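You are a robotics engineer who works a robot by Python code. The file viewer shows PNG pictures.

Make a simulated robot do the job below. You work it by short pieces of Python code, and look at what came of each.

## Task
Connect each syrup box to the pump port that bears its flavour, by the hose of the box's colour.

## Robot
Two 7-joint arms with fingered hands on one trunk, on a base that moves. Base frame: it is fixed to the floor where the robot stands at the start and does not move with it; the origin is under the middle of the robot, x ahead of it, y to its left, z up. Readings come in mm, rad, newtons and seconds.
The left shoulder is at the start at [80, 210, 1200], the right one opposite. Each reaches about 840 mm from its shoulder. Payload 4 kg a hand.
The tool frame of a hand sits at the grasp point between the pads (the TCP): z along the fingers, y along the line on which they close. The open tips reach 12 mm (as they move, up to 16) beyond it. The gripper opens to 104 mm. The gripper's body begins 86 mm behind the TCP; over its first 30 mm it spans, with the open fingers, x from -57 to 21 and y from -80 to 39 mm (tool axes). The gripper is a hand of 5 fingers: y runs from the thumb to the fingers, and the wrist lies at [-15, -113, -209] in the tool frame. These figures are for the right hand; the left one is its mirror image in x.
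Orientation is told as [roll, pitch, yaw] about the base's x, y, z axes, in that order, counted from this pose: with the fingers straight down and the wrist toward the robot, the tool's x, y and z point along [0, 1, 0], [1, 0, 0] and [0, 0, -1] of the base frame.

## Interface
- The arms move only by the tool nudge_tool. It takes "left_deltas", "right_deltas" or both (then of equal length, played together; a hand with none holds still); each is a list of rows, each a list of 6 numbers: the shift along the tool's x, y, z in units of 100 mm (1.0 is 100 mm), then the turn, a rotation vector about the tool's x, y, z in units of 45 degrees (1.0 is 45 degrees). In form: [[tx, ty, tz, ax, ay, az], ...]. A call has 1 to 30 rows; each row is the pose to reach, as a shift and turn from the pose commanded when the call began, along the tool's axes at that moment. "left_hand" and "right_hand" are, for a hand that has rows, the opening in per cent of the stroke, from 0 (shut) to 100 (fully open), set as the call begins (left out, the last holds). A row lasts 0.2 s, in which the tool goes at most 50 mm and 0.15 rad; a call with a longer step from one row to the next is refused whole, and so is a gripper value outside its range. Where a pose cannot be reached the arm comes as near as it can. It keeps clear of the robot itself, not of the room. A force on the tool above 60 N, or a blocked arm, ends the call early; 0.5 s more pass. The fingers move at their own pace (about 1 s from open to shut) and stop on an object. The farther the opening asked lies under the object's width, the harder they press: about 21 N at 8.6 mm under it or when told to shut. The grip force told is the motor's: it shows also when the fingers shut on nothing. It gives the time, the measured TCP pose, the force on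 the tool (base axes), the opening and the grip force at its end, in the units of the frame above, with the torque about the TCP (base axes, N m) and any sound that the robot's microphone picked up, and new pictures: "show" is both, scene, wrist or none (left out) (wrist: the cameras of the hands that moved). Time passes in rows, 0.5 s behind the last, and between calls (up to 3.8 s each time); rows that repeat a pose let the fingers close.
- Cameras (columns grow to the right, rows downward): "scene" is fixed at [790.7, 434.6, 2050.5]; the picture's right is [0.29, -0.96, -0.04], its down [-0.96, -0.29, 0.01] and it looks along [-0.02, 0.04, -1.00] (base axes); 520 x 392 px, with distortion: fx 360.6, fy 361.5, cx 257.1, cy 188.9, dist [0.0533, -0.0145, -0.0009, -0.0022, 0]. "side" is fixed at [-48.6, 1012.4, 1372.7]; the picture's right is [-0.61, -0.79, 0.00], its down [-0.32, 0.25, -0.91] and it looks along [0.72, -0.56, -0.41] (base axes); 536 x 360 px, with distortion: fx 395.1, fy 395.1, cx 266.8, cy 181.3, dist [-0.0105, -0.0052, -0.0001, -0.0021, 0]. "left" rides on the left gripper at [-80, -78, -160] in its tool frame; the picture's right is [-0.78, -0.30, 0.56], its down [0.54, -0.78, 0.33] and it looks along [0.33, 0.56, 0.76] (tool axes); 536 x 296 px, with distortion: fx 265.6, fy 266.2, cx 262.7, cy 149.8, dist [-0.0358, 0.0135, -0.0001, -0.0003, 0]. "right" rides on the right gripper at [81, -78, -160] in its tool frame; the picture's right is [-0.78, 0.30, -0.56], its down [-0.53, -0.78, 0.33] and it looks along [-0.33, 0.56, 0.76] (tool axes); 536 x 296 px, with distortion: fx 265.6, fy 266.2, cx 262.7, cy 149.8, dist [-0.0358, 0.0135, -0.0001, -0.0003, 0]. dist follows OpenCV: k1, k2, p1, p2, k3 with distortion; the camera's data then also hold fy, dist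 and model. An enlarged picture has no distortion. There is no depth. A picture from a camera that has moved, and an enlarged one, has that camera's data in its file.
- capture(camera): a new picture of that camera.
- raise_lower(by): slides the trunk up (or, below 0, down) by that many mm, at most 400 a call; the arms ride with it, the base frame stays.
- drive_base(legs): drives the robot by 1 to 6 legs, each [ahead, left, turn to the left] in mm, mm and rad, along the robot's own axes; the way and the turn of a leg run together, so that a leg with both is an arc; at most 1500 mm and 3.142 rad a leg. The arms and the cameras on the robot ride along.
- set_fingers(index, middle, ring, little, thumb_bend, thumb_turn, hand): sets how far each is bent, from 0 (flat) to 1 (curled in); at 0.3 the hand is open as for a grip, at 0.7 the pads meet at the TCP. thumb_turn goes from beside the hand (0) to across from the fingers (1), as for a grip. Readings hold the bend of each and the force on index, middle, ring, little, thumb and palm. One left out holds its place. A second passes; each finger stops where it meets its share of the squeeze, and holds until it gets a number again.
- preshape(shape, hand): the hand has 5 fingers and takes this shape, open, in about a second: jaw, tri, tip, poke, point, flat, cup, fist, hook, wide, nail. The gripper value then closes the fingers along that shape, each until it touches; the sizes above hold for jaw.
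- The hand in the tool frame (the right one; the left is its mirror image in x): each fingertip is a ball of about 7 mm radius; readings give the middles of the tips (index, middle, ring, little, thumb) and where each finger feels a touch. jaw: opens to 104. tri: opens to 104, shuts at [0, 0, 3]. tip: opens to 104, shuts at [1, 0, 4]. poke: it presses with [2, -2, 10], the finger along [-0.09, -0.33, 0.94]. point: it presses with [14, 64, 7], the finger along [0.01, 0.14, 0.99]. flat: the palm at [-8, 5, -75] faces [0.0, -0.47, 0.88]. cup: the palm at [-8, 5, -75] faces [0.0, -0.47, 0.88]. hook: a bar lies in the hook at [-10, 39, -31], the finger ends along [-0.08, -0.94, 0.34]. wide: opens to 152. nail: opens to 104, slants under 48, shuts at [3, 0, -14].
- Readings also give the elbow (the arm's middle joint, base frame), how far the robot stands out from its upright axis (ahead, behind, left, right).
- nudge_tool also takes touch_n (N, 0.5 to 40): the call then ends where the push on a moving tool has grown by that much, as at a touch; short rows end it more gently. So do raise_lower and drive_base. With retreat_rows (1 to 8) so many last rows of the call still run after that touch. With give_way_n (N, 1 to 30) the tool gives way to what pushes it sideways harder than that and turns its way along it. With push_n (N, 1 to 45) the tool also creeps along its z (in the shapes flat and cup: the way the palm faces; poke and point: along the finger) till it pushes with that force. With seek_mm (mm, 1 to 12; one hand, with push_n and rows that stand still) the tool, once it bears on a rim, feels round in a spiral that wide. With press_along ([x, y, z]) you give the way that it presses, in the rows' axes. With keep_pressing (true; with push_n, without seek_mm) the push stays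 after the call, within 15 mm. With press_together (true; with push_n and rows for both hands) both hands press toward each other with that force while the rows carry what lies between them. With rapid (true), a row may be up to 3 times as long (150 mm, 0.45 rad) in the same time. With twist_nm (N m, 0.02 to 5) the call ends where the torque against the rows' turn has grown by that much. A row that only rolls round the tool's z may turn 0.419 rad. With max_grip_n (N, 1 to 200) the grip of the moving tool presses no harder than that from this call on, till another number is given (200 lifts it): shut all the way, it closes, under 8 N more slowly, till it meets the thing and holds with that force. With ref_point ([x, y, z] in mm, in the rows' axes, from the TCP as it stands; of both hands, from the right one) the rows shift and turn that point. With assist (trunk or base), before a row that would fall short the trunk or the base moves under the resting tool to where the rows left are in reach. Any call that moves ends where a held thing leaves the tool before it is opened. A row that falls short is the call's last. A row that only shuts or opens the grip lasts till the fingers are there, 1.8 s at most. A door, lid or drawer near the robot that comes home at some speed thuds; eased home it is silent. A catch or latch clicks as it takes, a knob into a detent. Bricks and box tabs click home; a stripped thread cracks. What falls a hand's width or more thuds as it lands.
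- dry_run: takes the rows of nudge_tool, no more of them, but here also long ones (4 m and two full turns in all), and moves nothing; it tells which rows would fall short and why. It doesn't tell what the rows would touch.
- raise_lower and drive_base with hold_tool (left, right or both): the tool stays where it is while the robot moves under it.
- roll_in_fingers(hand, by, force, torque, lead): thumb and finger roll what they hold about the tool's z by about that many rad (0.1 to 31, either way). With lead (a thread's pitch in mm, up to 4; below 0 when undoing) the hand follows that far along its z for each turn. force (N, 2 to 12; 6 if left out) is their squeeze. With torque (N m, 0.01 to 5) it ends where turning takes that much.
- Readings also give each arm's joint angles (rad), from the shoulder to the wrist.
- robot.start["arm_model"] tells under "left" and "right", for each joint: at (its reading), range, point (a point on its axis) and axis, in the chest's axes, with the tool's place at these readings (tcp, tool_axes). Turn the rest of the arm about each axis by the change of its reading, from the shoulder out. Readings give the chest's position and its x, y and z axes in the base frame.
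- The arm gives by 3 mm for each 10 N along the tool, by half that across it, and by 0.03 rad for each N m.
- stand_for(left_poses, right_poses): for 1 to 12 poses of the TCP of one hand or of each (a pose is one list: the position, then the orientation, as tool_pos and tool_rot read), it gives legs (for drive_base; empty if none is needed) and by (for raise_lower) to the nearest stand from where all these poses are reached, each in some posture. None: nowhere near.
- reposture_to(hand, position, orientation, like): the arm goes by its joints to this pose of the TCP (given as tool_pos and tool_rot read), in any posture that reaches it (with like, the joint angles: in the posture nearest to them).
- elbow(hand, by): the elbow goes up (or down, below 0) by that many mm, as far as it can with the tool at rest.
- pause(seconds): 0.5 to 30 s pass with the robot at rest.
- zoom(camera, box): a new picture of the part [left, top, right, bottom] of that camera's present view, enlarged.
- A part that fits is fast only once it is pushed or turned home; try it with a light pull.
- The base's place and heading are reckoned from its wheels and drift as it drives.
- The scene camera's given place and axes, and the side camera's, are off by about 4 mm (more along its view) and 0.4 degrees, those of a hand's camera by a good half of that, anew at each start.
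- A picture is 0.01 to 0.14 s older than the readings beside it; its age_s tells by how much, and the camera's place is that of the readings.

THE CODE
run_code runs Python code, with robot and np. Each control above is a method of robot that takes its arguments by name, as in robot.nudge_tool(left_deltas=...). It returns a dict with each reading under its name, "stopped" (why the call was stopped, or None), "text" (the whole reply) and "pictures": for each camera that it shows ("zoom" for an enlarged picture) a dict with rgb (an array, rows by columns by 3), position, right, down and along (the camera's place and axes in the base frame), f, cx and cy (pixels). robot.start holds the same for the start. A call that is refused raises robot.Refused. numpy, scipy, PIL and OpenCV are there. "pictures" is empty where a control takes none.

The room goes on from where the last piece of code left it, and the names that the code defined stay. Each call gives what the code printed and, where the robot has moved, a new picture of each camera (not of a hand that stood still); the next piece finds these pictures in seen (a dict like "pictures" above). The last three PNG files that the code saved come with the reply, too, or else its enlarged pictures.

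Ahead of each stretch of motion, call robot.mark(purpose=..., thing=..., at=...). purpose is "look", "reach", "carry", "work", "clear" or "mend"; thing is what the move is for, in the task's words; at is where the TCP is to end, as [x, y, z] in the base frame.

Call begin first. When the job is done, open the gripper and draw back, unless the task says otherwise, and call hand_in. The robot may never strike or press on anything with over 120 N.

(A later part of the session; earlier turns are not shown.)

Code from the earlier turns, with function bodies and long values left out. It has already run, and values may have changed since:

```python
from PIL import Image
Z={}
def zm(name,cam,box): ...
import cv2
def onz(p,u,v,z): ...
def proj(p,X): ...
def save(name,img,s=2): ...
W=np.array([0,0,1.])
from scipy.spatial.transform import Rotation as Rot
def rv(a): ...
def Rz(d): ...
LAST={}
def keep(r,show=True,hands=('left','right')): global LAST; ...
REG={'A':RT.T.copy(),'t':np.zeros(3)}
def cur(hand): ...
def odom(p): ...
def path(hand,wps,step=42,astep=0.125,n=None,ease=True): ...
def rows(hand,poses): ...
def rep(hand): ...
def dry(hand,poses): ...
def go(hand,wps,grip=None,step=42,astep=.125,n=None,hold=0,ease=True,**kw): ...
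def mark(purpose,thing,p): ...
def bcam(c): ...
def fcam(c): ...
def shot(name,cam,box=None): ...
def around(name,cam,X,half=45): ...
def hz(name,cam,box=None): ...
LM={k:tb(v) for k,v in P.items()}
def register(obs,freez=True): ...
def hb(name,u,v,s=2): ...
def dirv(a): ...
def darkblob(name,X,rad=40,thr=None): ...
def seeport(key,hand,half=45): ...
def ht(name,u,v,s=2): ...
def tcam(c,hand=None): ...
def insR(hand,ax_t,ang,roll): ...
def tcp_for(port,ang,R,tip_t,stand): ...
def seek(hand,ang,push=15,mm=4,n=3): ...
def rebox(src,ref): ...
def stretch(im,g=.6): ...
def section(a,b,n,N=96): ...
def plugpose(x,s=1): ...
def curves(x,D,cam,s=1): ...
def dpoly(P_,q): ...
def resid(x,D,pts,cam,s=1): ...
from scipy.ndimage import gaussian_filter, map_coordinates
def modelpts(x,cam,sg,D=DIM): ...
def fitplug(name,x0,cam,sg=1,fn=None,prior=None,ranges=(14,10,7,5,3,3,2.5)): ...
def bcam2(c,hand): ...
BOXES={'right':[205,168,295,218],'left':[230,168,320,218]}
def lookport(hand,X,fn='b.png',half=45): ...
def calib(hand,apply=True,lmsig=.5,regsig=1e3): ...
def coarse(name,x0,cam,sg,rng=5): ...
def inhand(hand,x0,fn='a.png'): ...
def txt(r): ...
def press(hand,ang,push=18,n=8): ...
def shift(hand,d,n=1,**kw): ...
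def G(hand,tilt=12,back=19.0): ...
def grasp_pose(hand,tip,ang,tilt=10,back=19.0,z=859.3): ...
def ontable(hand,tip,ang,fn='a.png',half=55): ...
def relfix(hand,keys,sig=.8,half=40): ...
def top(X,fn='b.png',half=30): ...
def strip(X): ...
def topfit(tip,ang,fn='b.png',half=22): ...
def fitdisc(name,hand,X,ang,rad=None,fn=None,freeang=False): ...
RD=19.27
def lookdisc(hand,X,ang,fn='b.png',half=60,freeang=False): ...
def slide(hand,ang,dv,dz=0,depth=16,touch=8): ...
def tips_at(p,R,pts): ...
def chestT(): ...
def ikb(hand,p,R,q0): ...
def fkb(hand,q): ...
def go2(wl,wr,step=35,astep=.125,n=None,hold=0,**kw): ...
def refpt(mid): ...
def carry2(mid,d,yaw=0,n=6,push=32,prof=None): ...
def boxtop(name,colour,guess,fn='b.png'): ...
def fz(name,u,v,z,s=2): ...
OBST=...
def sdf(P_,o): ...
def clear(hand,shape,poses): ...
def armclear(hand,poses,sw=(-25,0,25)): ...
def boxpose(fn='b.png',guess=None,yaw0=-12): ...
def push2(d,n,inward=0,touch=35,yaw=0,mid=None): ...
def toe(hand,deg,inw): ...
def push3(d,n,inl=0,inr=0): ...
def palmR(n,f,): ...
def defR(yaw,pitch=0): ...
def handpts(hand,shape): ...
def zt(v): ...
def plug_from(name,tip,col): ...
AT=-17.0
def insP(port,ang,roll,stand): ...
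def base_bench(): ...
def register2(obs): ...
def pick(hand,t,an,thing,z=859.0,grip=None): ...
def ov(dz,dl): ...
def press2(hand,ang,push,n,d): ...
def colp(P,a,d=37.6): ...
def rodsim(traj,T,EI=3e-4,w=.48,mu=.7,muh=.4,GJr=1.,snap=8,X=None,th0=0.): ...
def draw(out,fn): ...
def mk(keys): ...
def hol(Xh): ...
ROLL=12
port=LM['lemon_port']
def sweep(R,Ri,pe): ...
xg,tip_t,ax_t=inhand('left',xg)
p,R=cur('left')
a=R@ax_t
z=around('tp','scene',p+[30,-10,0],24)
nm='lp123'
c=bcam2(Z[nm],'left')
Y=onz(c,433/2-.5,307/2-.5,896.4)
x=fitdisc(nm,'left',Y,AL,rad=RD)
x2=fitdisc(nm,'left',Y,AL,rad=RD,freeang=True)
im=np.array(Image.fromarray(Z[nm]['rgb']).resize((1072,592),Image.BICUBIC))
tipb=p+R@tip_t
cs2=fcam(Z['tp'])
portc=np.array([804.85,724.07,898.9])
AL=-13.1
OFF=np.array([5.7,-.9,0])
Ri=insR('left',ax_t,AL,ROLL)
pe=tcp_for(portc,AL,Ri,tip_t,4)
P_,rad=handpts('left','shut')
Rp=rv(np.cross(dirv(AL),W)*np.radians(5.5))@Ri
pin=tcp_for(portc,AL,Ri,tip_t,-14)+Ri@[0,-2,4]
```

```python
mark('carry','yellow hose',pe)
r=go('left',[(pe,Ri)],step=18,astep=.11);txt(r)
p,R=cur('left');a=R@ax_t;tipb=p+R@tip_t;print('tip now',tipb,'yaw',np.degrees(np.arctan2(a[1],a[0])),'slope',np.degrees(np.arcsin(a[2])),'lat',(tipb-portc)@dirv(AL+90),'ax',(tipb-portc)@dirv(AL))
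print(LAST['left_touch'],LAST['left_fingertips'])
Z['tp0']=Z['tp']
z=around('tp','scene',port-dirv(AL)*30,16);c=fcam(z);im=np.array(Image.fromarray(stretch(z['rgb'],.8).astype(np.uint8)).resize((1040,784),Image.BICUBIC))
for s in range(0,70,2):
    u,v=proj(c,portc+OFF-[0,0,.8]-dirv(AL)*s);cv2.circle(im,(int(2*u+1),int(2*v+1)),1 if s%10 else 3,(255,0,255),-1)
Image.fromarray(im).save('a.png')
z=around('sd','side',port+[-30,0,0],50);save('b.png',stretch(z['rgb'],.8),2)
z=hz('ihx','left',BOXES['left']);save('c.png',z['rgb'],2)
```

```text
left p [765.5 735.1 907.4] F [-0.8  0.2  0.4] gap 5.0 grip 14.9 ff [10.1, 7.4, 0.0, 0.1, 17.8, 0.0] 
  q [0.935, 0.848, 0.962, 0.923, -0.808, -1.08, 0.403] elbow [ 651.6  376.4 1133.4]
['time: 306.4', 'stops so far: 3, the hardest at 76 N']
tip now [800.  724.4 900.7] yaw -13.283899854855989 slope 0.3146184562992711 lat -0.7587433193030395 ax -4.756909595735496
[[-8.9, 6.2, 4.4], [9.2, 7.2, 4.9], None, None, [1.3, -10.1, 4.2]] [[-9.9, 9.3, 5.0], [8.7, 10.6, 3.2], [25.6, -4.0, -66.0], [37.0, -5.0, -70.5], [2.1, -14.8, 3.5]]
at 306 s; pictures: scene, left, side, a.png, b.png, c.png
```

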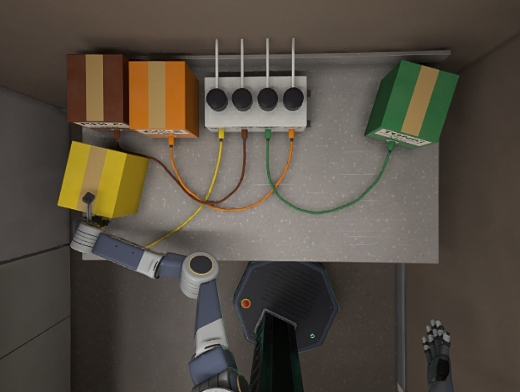

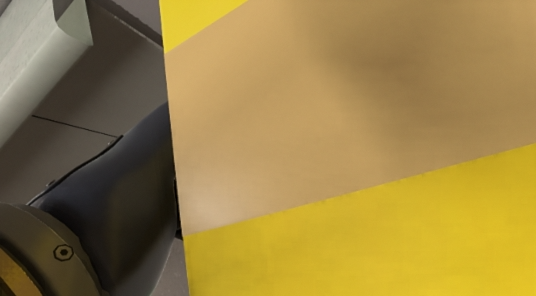

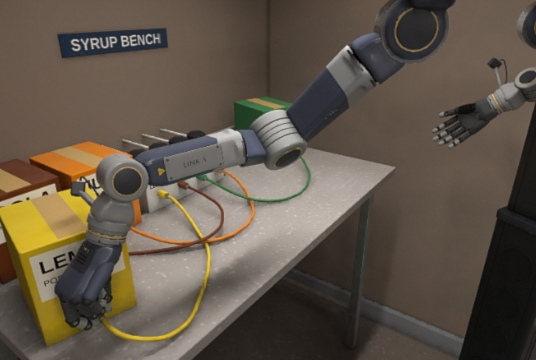

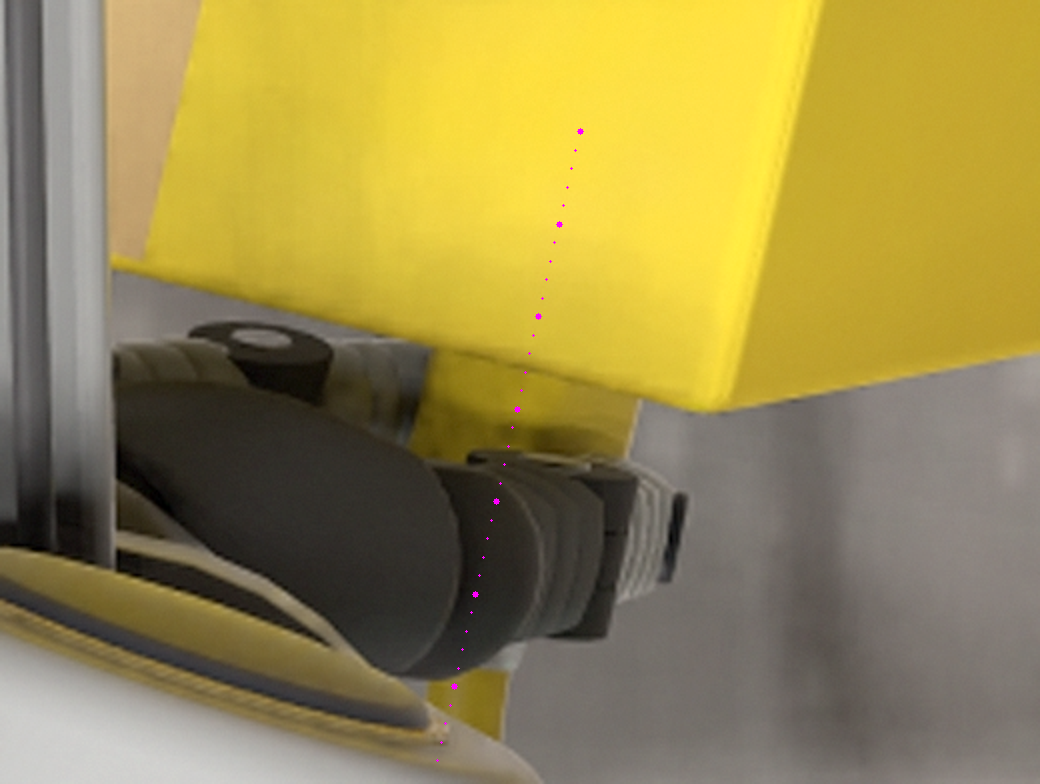

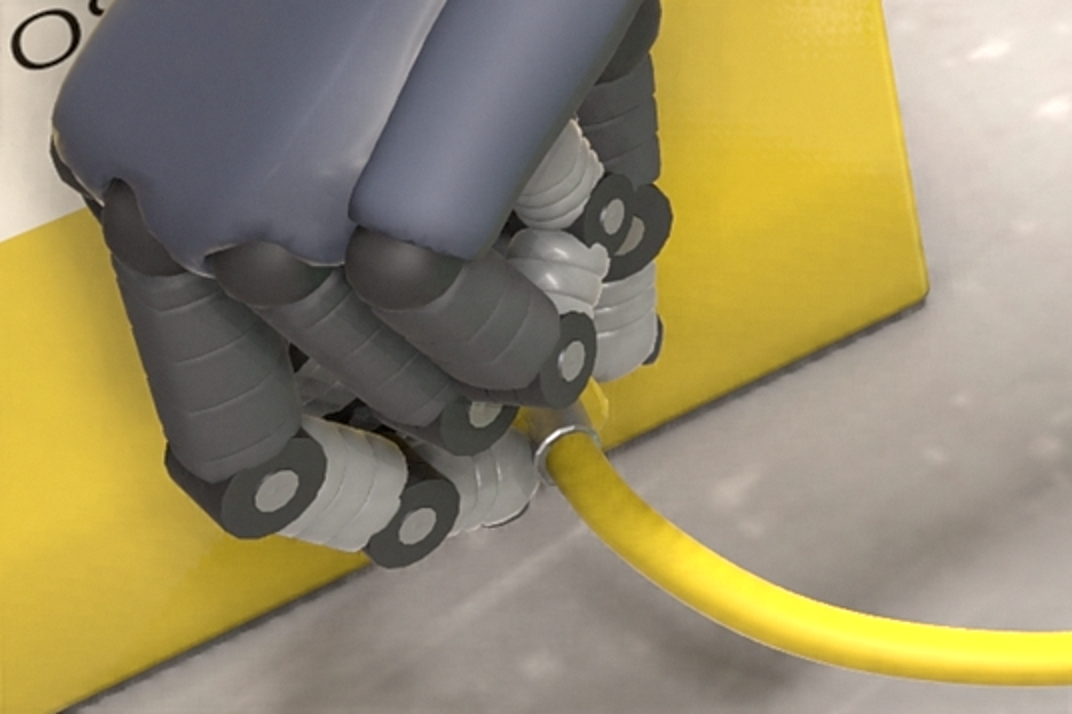

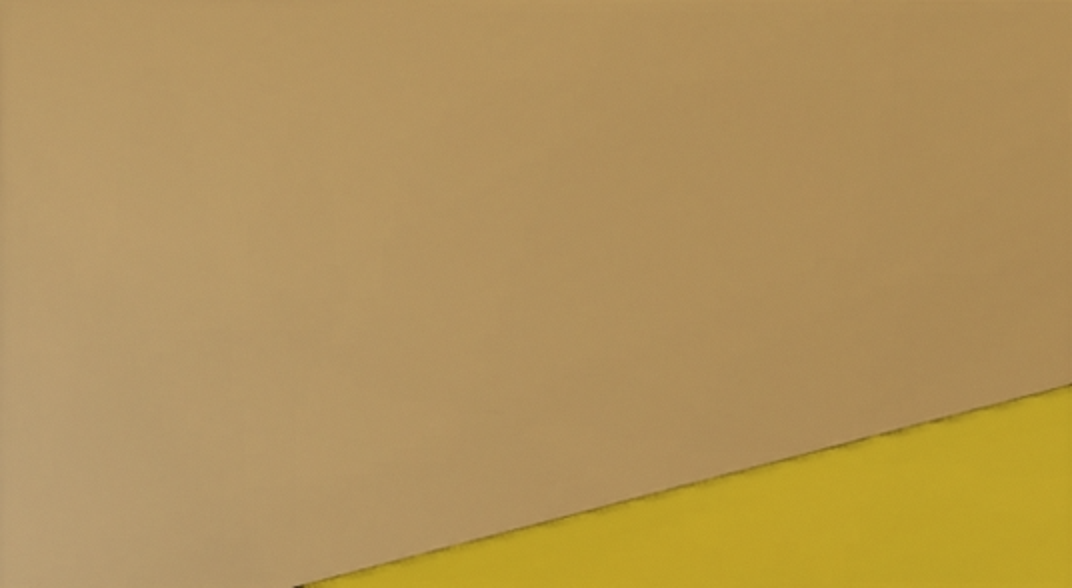

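```python
zf=hz('full','left');cL=bcam2(zf,'left');img=zf['rgb'].astype(float)
sig=gaussian_filter(img[...,2]/(img[...,0]+1),1.)
def edge(p0,p1):
    pts=[]
    for s in np.linspace(.05,.95,25):
        q=np.array(p0)*(1-s)+np.array(p1)*s;ys=np.arange(q[1]-6,q[1]+6,.1);g=np.abs(np.gradient(map_coordinates(sig,[ys,np.full_like(ys,q[0])],order=3)));pts.append([q[0],ys[g.argmax()]])
    return np.array(pts)
eU=edge((170,50),(240,5));eL=edge((190,235),(530,145))
def tape(c,eU,eL,tip,ang,H):
    U_=np.array([onz(c,u,v,tip[2]+H) for u,v in eU])-tip;L_=np.array([onz(c,u,v,tip[2]+H) for u,v in eL])-tip
    dd=np.polyfit(L_@dirv(ang),L_@dirv(ang+90),1);a2=ang+np.degrees(np.arctan(dd[0]))
    yu=(U_@dirv(a2+90)).mean();yl=(L_@dirv(a2+90)).mean();return round(yu-yl,2),round((yu+yl)/2,2),round(a2,2)
for H in (138,140,142): print('lemon',H,tape(cL,eU,eL,tipb,AL,H))
zt=dict(zf);zt['tool']=Z['ih106']['tool'];cT=bcam2(zt,'left');pt=REG['A']@zt['tool'][0]+REG['t'];Rt=REG['A']@zt['tool'][1];tipT=pt+Rt@[-31.5,-3.4,9.4];print(tipT)
for H in (138,140,142): print('tonic',H,tape(cT,[(213,88),(358,0)],[(309,296),(536,217)],tipT,AT,H))
print(eU[[0,-1]],eL[[0,-1]])
```

```text
lemon 138 (np.float64(48.17), np.float64(1.54), np.float64(-13.07))
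lemon 140 (np.float64(46.0), np.float64(0.26), np.float64(-13.07))
lemon 142 (np.float64(43.84), np.float64(-1.01), np.float64(-13.07))
[1019.  -186.4  900. ]
tonic 138 (np.float64(48.79), np.float64(1.9), np.float64(-17.67))
tonic 140 (np.float64(46.98), np.float64(1.7), np.float64(-17.67))
tonic 142 (np.float64(45.17), np.float64(1.49), np.float64(-17.67))
[[173.5  47. ]
 [236.5   6.9]] [[207.  229.7]
 [513.  148.6]]
at 306 s; pictures: none, as the robot has not moved
```

```python
mark('work','yellow hose',cur('left')[0]+dirv(AL)*18)
Z['sd_a']=Z['sd']
r=slide('left',AL,.8,-.3,depth=16);print(r['left_touch'],r['left_fingertips'])
z=around('sd','side',port+[-30,0,0],50);save('b.png',stretch(z['rgb'],.8),2)
z=around('tp','scene',port-dirv(AL)*30,16);save('a.png',stretch(z['rgb'],.8),2)
cc=fcam(Z['sd']);X=port-dirv(AL)*50;print([np.round((np.array(proj(cc,X+d))-proj(cc,X))*2,1) for d in (dirv(AL),dirv(AL+90),W)])
```

```text
left p [779.2 732.8 905.2] F [-4.2  1.4  0.1] gap 4.7 grip 20.6 ff [12.3, 8.4, 0.0, 0.0, 22.8, 0.0] 
  q [0.937, 0.871, 0.944, 0.866, -0.843, -1.07, 0.461] elbow [ 651.8  379.2 1136.9]
['time: 308.5', 'stops so far: 3, the hardest at 76 N']
went 13.819854956358073
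[[-8.7, 6.3, 5.5], [12.2, 7.2, 5.4], None, None, [3.8, -10.3, 3.6]] [[-9.9, 9.3, 5.0], [11.9, 10.2, 4.3], [25.6, -4.0, -66.0], [37.0, -5.0, -70.5], [2.3, -14.0, 3.3]]
[array([-2.4, -3.5]), array([-6.4,  3.1]), array([-1.1, -4.9])]
at 309 s; pictures: scene, left, side, b.png, a.png
```

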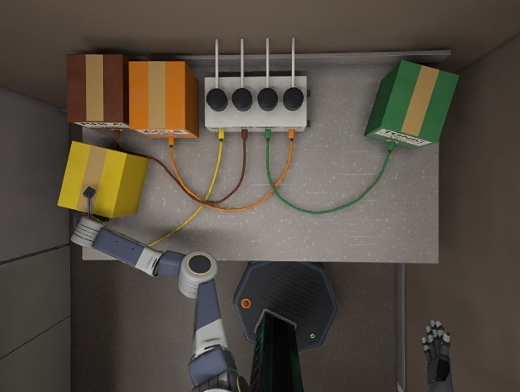

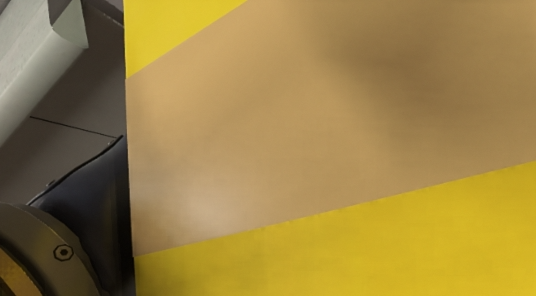

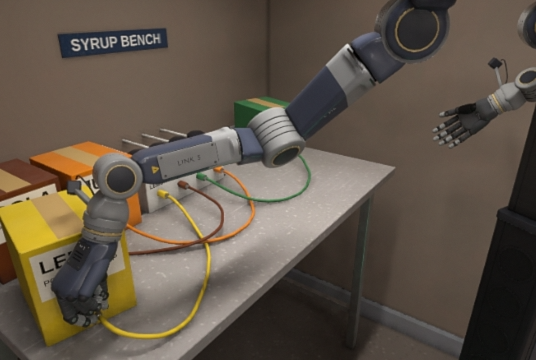

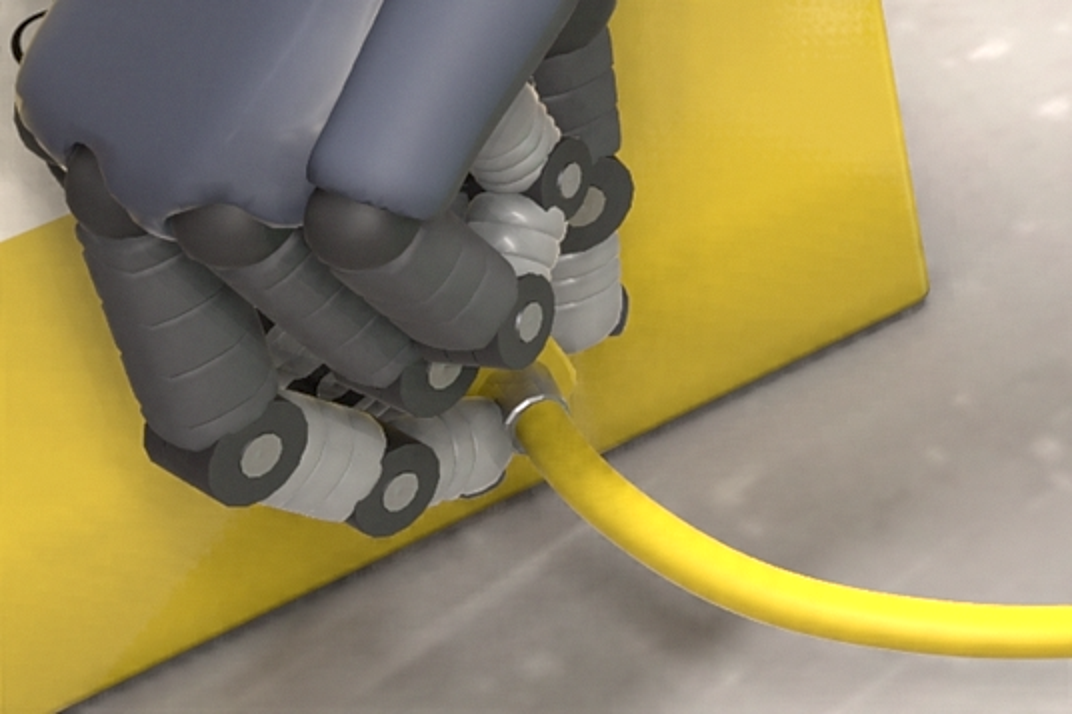

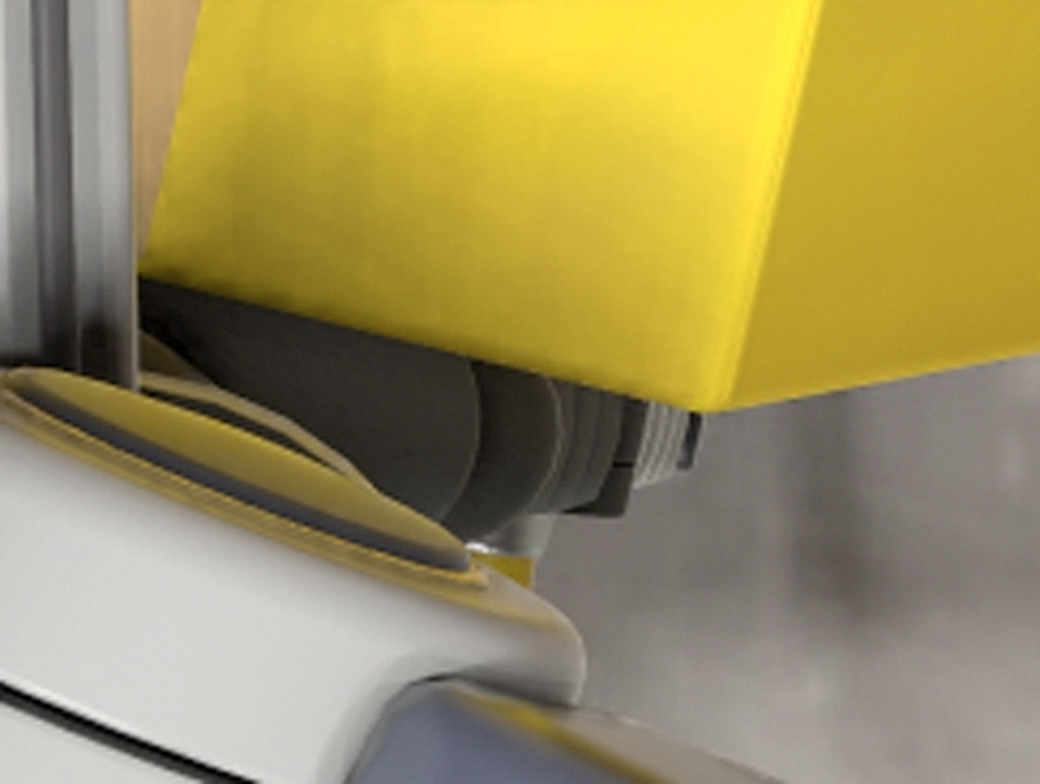

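```python
p,R=cur('left');pv=np.array([1,-2,4.]);pin=p+R@pv
poses=[]
for k in (.25,.6,.9,1.):
    Rk=rv(np.cross(dirv(AL),W)*np.radians(7*k))@R;poses.append((pin+[0,0,1.2*k]-Rk@pv,Rk))
r=keep(robot.nudge_tool(left_deltas=rows('left',poses)));rep('left');txt(r);print(r['left_touch'],r['left_fingertips'],r['left_ft_torque'])
z=around('sd','side',port+[-30,0,0],50);save('b.png',stretch(z['rgb'],.8),2)
z=around('tp','scene',port-dirv(AL)*30,16);save('a.png',stretch(z['rgb'],.8),2)
```

```text
left p [778.9 732.6 905.4] F [-4.2  1.8 -2.6] gap 4.3 grip 20.8 ff [11.6, 9.4, 0.1, 0.0, 21.9, 0.0] 
  q [0.939, 0.85, 1.002, 0.934, -0.702, -1.058, 0.363] elbow [ 648.4  378.  1137.2]
['time: 309.6', 'stops so far: 3, the hardest at 76 N']
[[-9.0, 5.9, 4.3], [12.2, 5.7, 3.7], None, None, [2.9, -10.0, 3.6]] [[-9.9, 9.3, 5.0], [11.9, 10.2, 4.3], [25.6, -4.0, -66.0], [37.0, -5.0, -70.5], [2.3, -14.0, 3.3]] [-0.01, 0.16, -0.02]
at 310 s; pictures: scene, left, side, b.png, a.png
```

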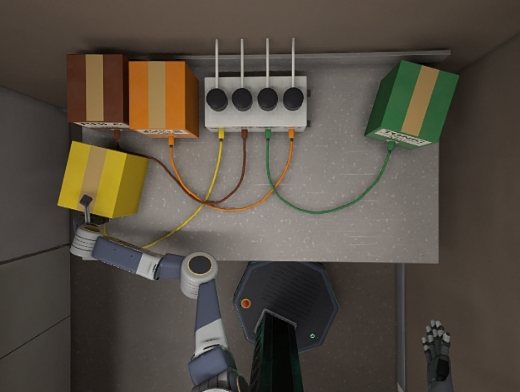

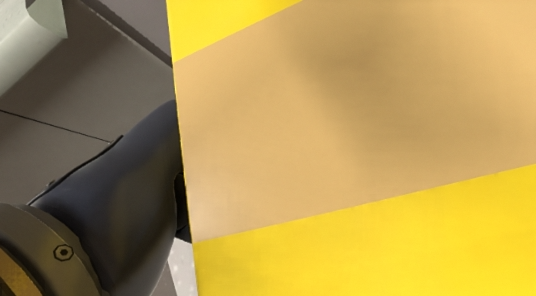

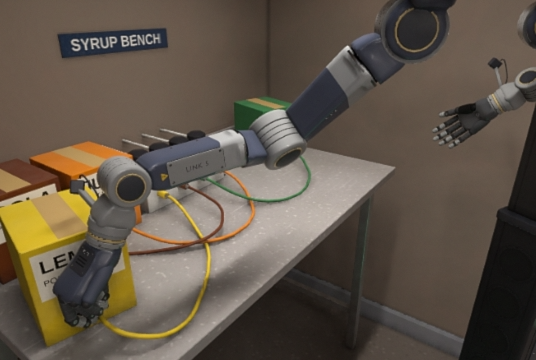

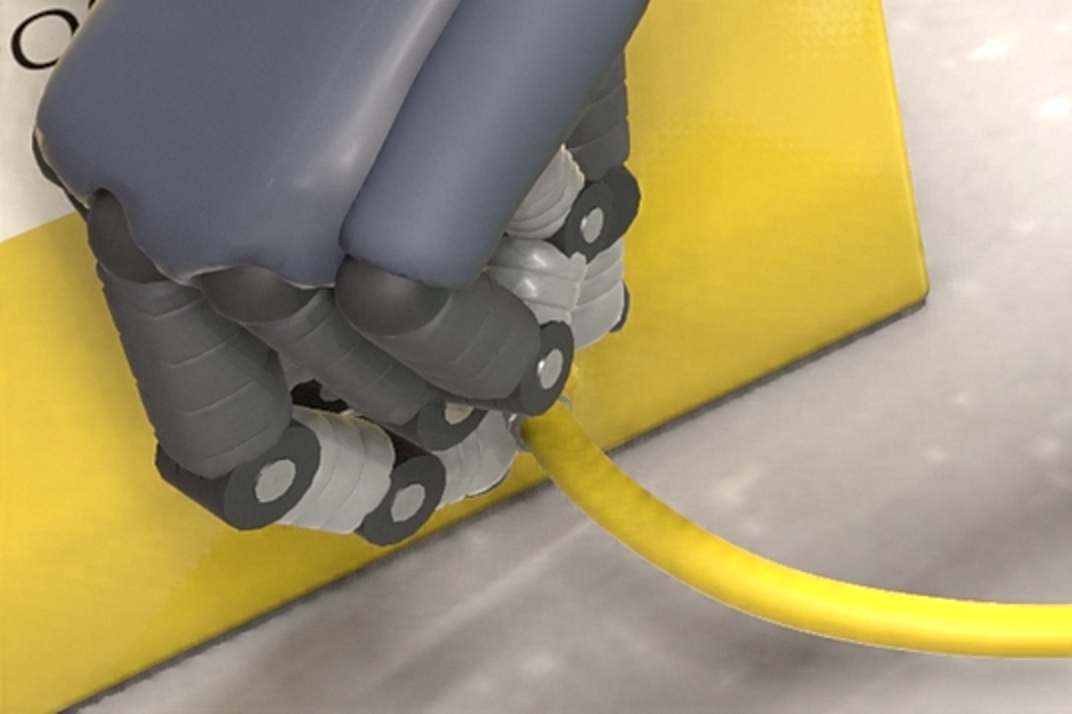

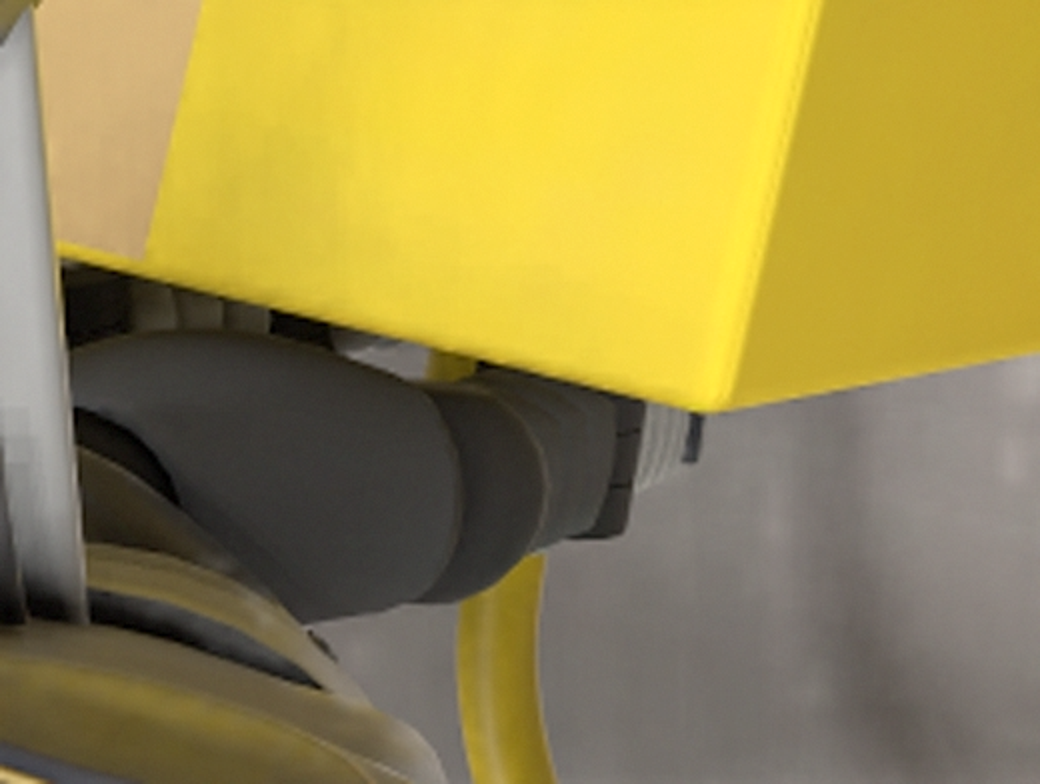

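```python
p,R=cur('left');pin=p+R@pv
Rk=rv(np.cross(dirv(AL),W)*np.radians(-1.2))@R;row=rows('left',[(pin+[0,0,.6]-Rk@pv,Rk)])
r=keep(robot.nudge_tool(left_deltas=row*9,push_n=19,press_along=[float(x) for x in R.T@dirv(AL-3)]));rep('left');txt(r);print(r['left_touch'],r['left_fingertips'],r['left_ft_torque'])
z=around('sd','side',port+[-30,0,0],50);save('b.png',stretch(z['rgb'],.8),2)
z=around('tp','scene',port-dirv(AL)*30,16);save('a.png',stretch(z['rgb'],.8),2)
```

```text
left p [787.9 731.1 906.2] F [-16.8   5.8  -2.9] gap 4.2 grip 21.6 ff [12.6, 13.0, 0.0, 0.0, 21.0, 0.1] 
  q [0.929, 0.862, 0.979, 0.895, -0.756, -1.049, 0.431] elbow [ 653.5  376.1 1132.4]
['time: 311.7', 'heard: snap', 'stops so far: 3, the hardest at 76 N']
[[-8.8, 6.2, 5.1], [11.6, 7.3, 5.2], None, None, [4.8, -10.7, 4.6]] [[-9.9, 9.3, 5.0], [12.8, 10.7, 4.2], [25.6, -4.0, -66.0], [37.0, -5.0, -70.5], [6.1, -13.9, 2.3]] [0.03, 0.13, 0.04]
at 312 s; pictures: scene, left, side, b.png, a.png
```

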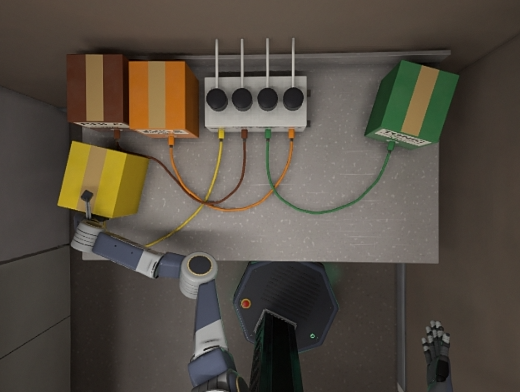

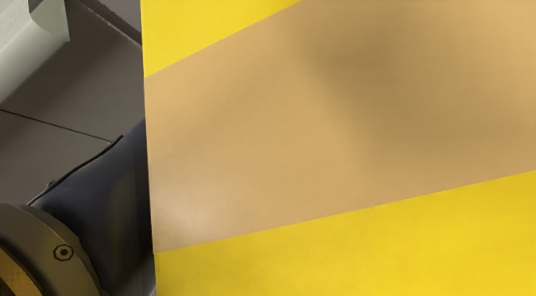

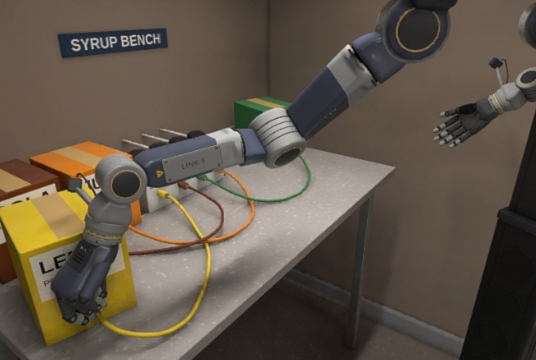

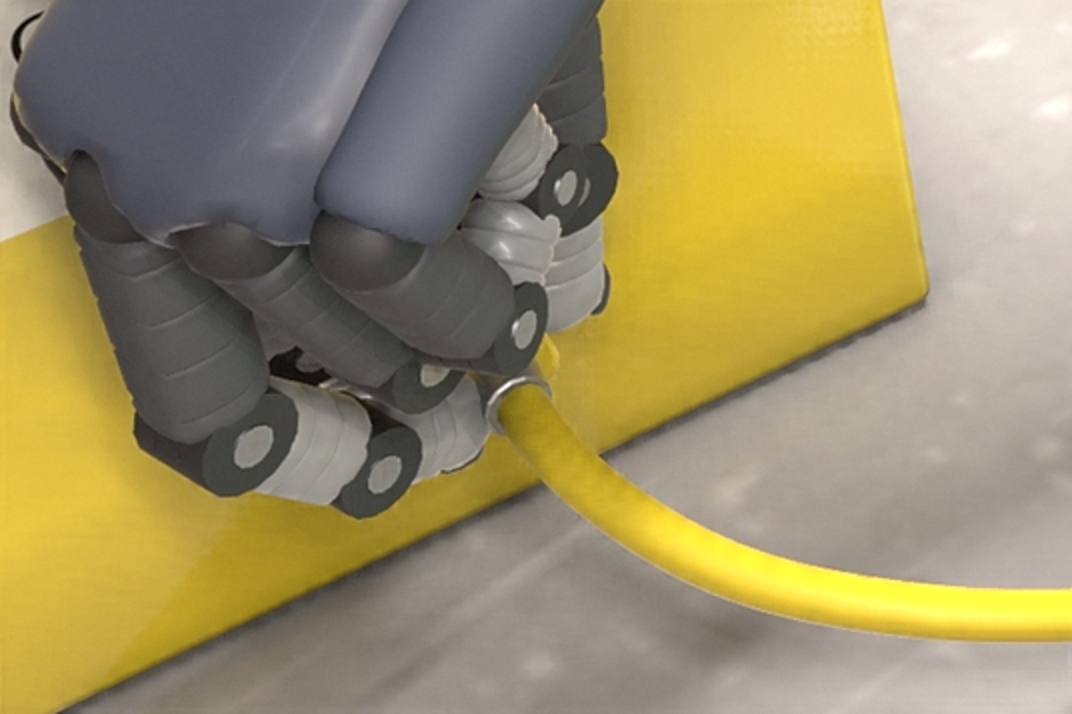

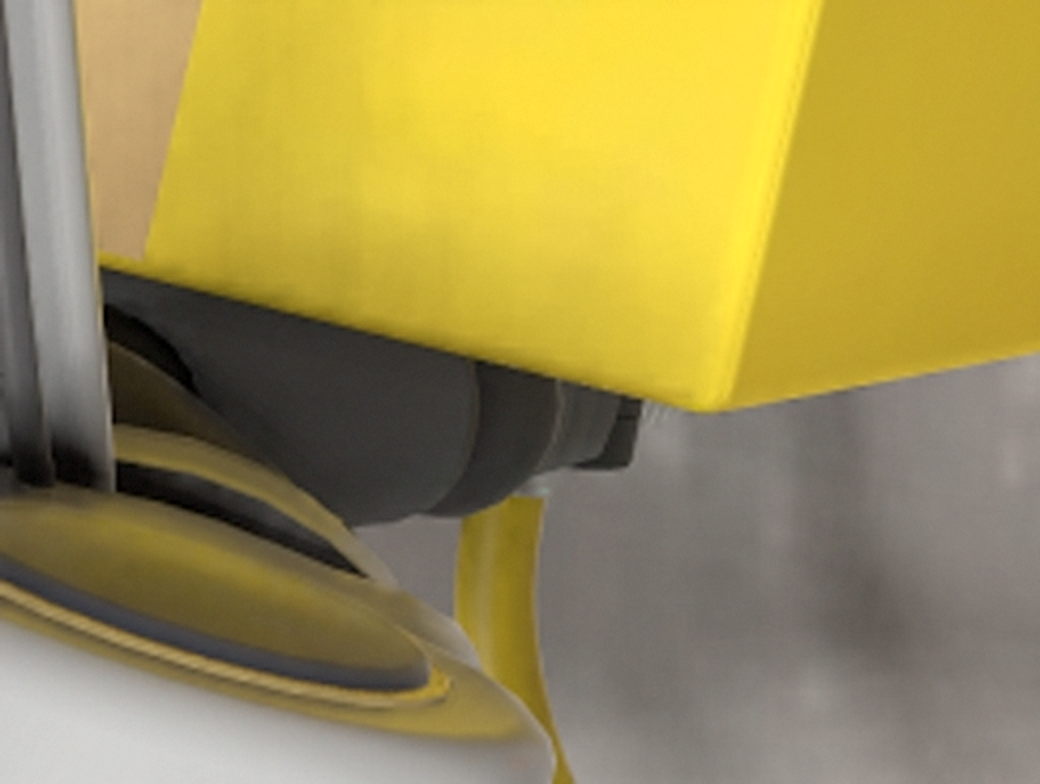

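```python
r=press('left',AL-3+180,3,8)
z=around('sd','side',port+[-30,0,0],50);save('b.png',stretch(z['rgb'],.8),2)
p,R=cur('left');Rend=Rz(-40)@R
wps=[(p-dirv(AL)*22+[0,0,38],R),(np.array([700,700,1010.]),Rz(-12)@R),(np.array([590,560,1060.]),Rend)]
ps=path('left',wps,38,.12);print(len(ps));d=dry('left',ps);clear('left','shut',ps);armclear('left',ps)
```

```text
left p [784.7 731.6 905.5] F [ 5.2 -0.9 -2.8] gap 4.0 grip 21.0 ff [12.6, 10.3, 0.0, 0.0, 22.0, 0.0] 
  q [0.934, 0.848, 0.986, 0.929, -0.709, -1.056, 0.382] elbow [ 650.8  377.1 1133.6]
['time: 313.4', 'stops so far: 3, the hardest at 76 N']
mean F [-0.1  1.8 -2.6] [[-8.9, 5.7, 4.9], [12.0, 6.1, 4.3], None, None, [2.5, -10.1, 3.4]]
11
dry: every row is in reach
left fingertips at the last pose, as now bent (base frame): [[430.0, 726.0, 1059.0], [410.0, 734.0, 1057.0], [390.0, 744.0, 1127.0], [378.0, 749.0, 1130.0], [408.0, 709.0, 1065.0]]
clearance (mm,row,part) of 11 {'lemon': (13, 0, 11), 'table': (56, 0, 13)}
arm clearance {} reach 266
at 313 s; pictures: scene, right, side, b.png
```

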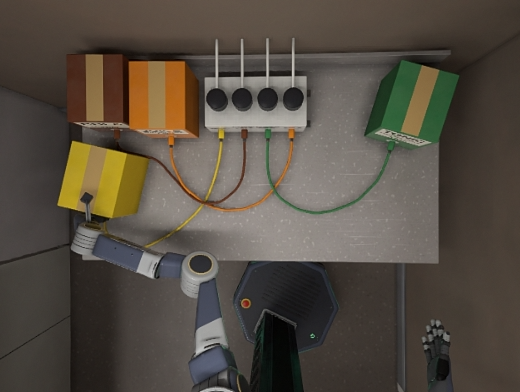

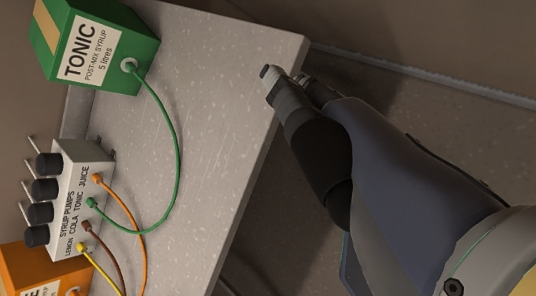

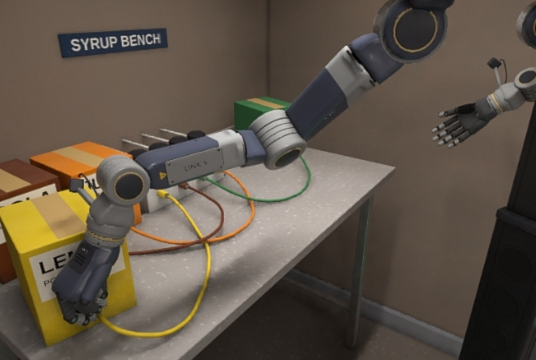

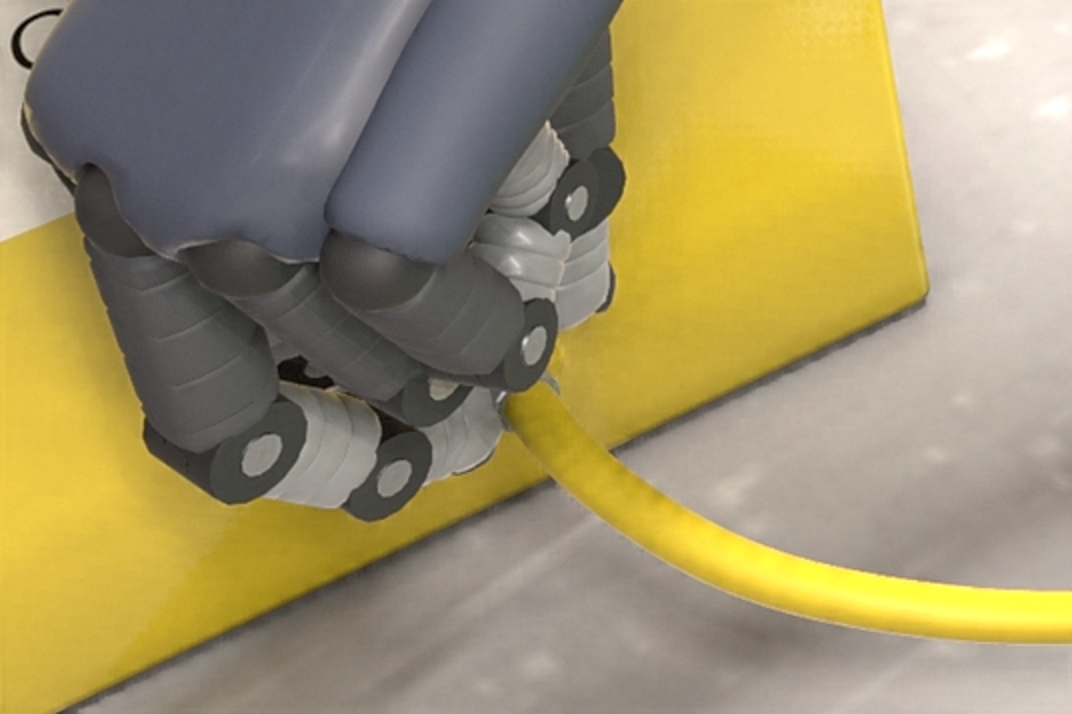

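```python
end=np.array([600,630,1020.])
mark('clear','yellow hose',end)
r=keep(robot.nudge_tool(left_deltas=[[0]*6],left_hand=42));rep('left')
p,R=cur('left');Rend=Rz(-25)@R
wps=[(p-dirv(AL)*20+[0,0,38],R),(np.array([695,705,995.]),Rz(-10)@R),(end,Rend)]
ps=path('left',wps,36,.12);d=dry('left',ps);assert 'every row is in reach' in d['text']
r=go('left',wps,step=36,astep=.12,grip=60);txt(r)
z=around('sd','side',port+[-15,0,0],40);save('a.png',stretch(z['rgb'],.8),2)
z=around('sd3','side',LM['p2']+[0,-30,15],62);save('b.png',stretch(z['rgb'],.8),2)
xb=boxpose(fn='c.png',guess=(902.8,702.6),yaw0=-13)
```

```text
left p [785.1 731.2 904.8] F [-0.4  0.6  0.2] gap 44.0 grip 0.1 ff [0.0, 0.1, 0.0, 0.0, 0.0, 0.1] 
  q [0.937, 0.853, 0.981, 0.918, -0.723, -1.059, 0.391] elbow [ 651.9  375.9 1136. ]
dry: every row is in reach
left fingertips at the last pose, as now bent (base frame): [[416.0, 817.0, 1014.0], [398.0, 819.0, 1012.0], [371.0, 800.0, 1075.0], [360.0, 801.0, 1080.0], [399.0, 761.0, 1026.0]]
left p [ 596.7  628.8 1021.4] F [-0.2  0.1  0.4] gap 59.5 grip 0.0 ff [0.0, 0.0, 0.0, 0.1, 0.0, 0.0] 
  q [0.901, 0.597, 1.112, 1.866, -0.244, -1.778, -0.524] elbow [ 605.3  340.2 1087.2]
['time: 319.3', 'stops so far: 3, the hardest at 76 N']
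box [902.  702.8 -13.3] from start [-43.1  -9.7] 44.2
at 319 s; pictures: scene, left, side, a.png, b.png, c.png
```

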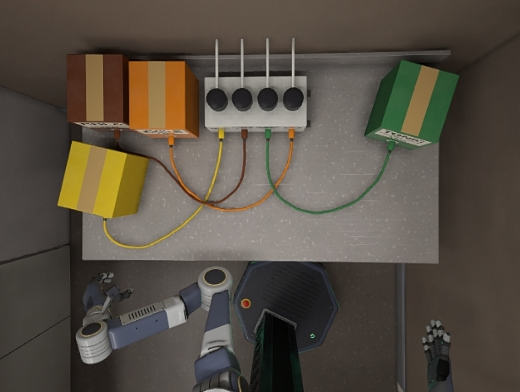

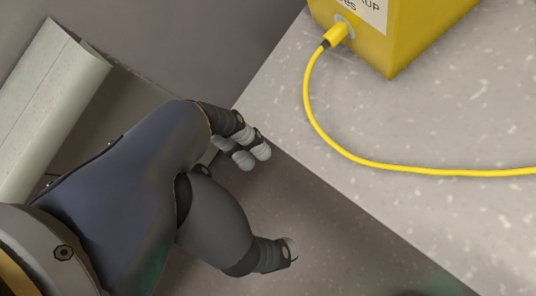

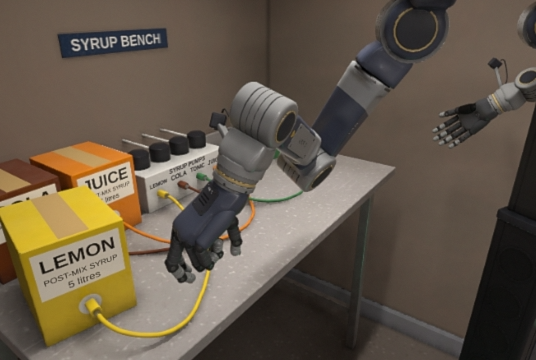

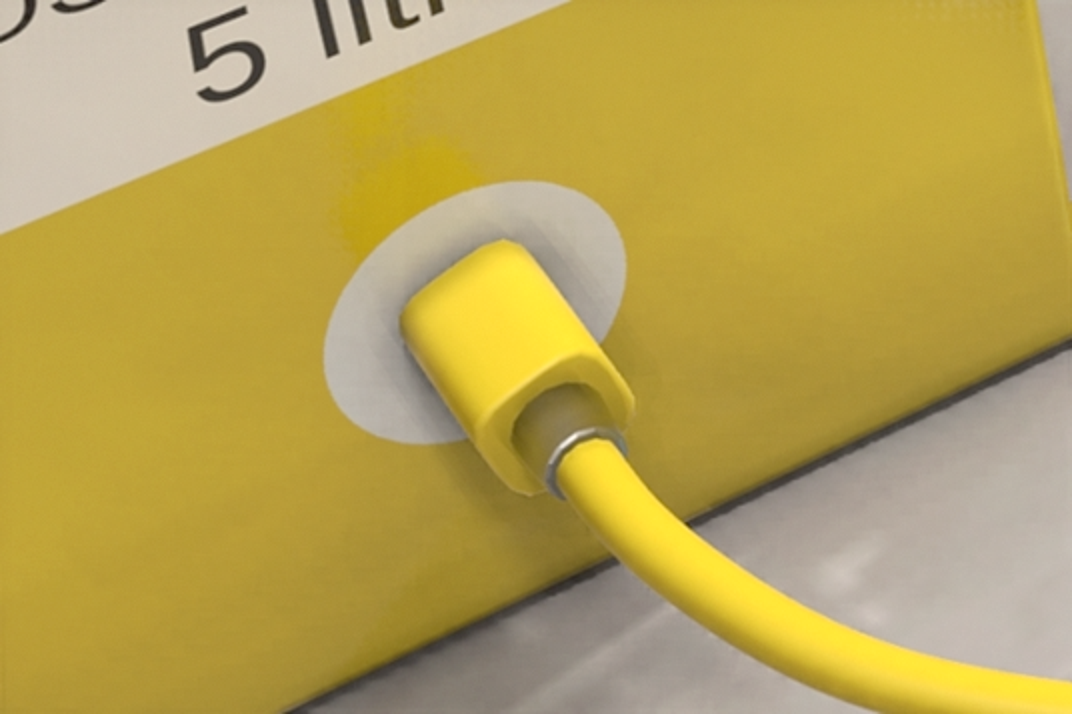

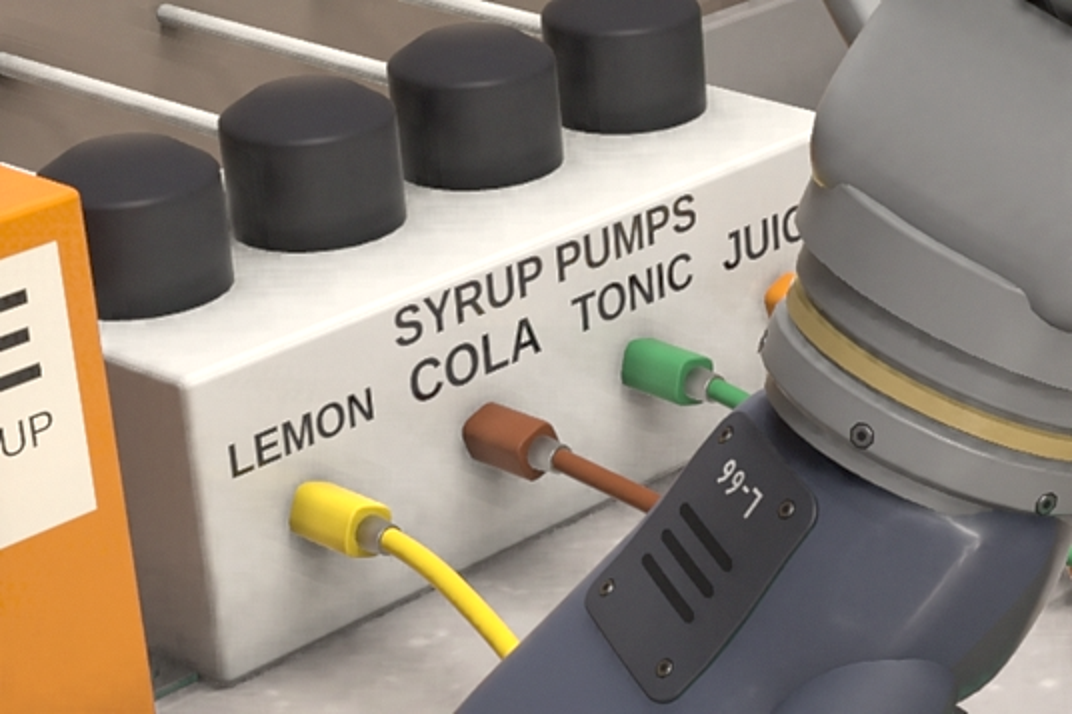

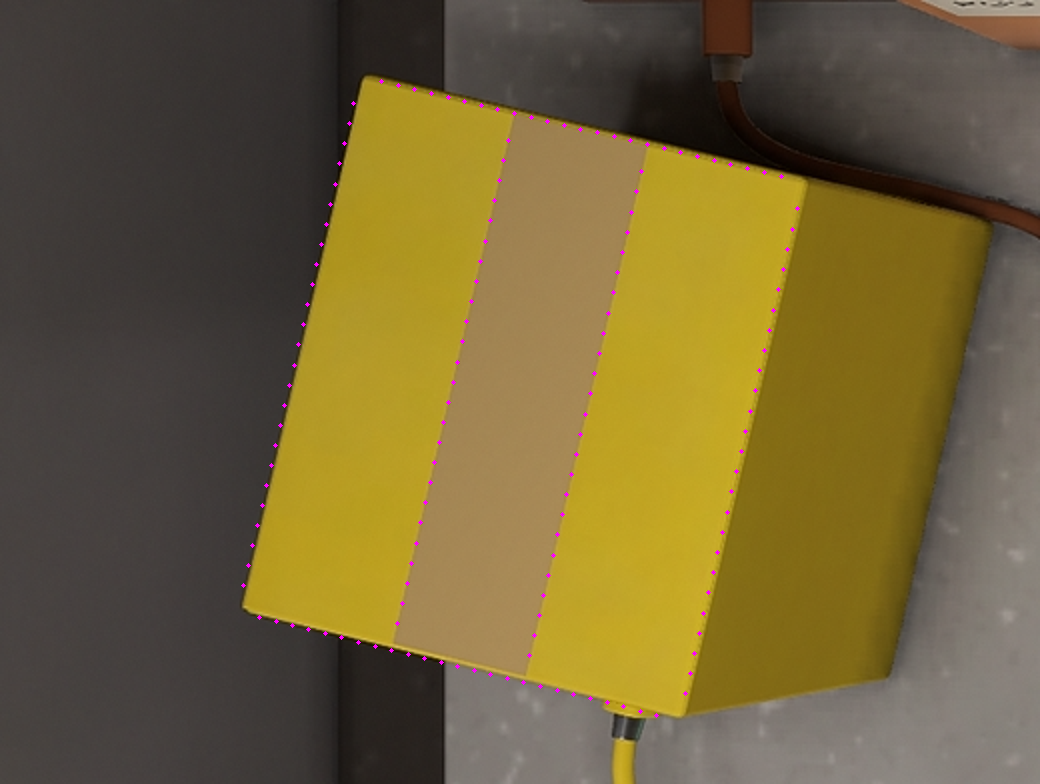

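```python
tiles=[]
for k in ['p1','p2','p3','p4','cola_port','juice_port','tonic_port']:
    top(LM[k],'t.png');tiles.append(np.array(Image.open('t.png').resize((330,270))))
z=around('lf','left',portc-dirv(AL)*12,40);tiles.append(np.array(Image.fromarray(z['rgb']).crop((87,0,449,296)).resize((330,270))))
Image.fromarray(np.vstack([np.hstack(tiles[:4]),np.hstack(tiles[4:])])).save('a.png')
z=zm('all','scene',[50,30,470,280]);save('b.png',z['rgb'],2)
save('c.png',Z['lf']['rgb'],2)
```

```text
at 319 s; pictures: a.png, b.png, c.png
```

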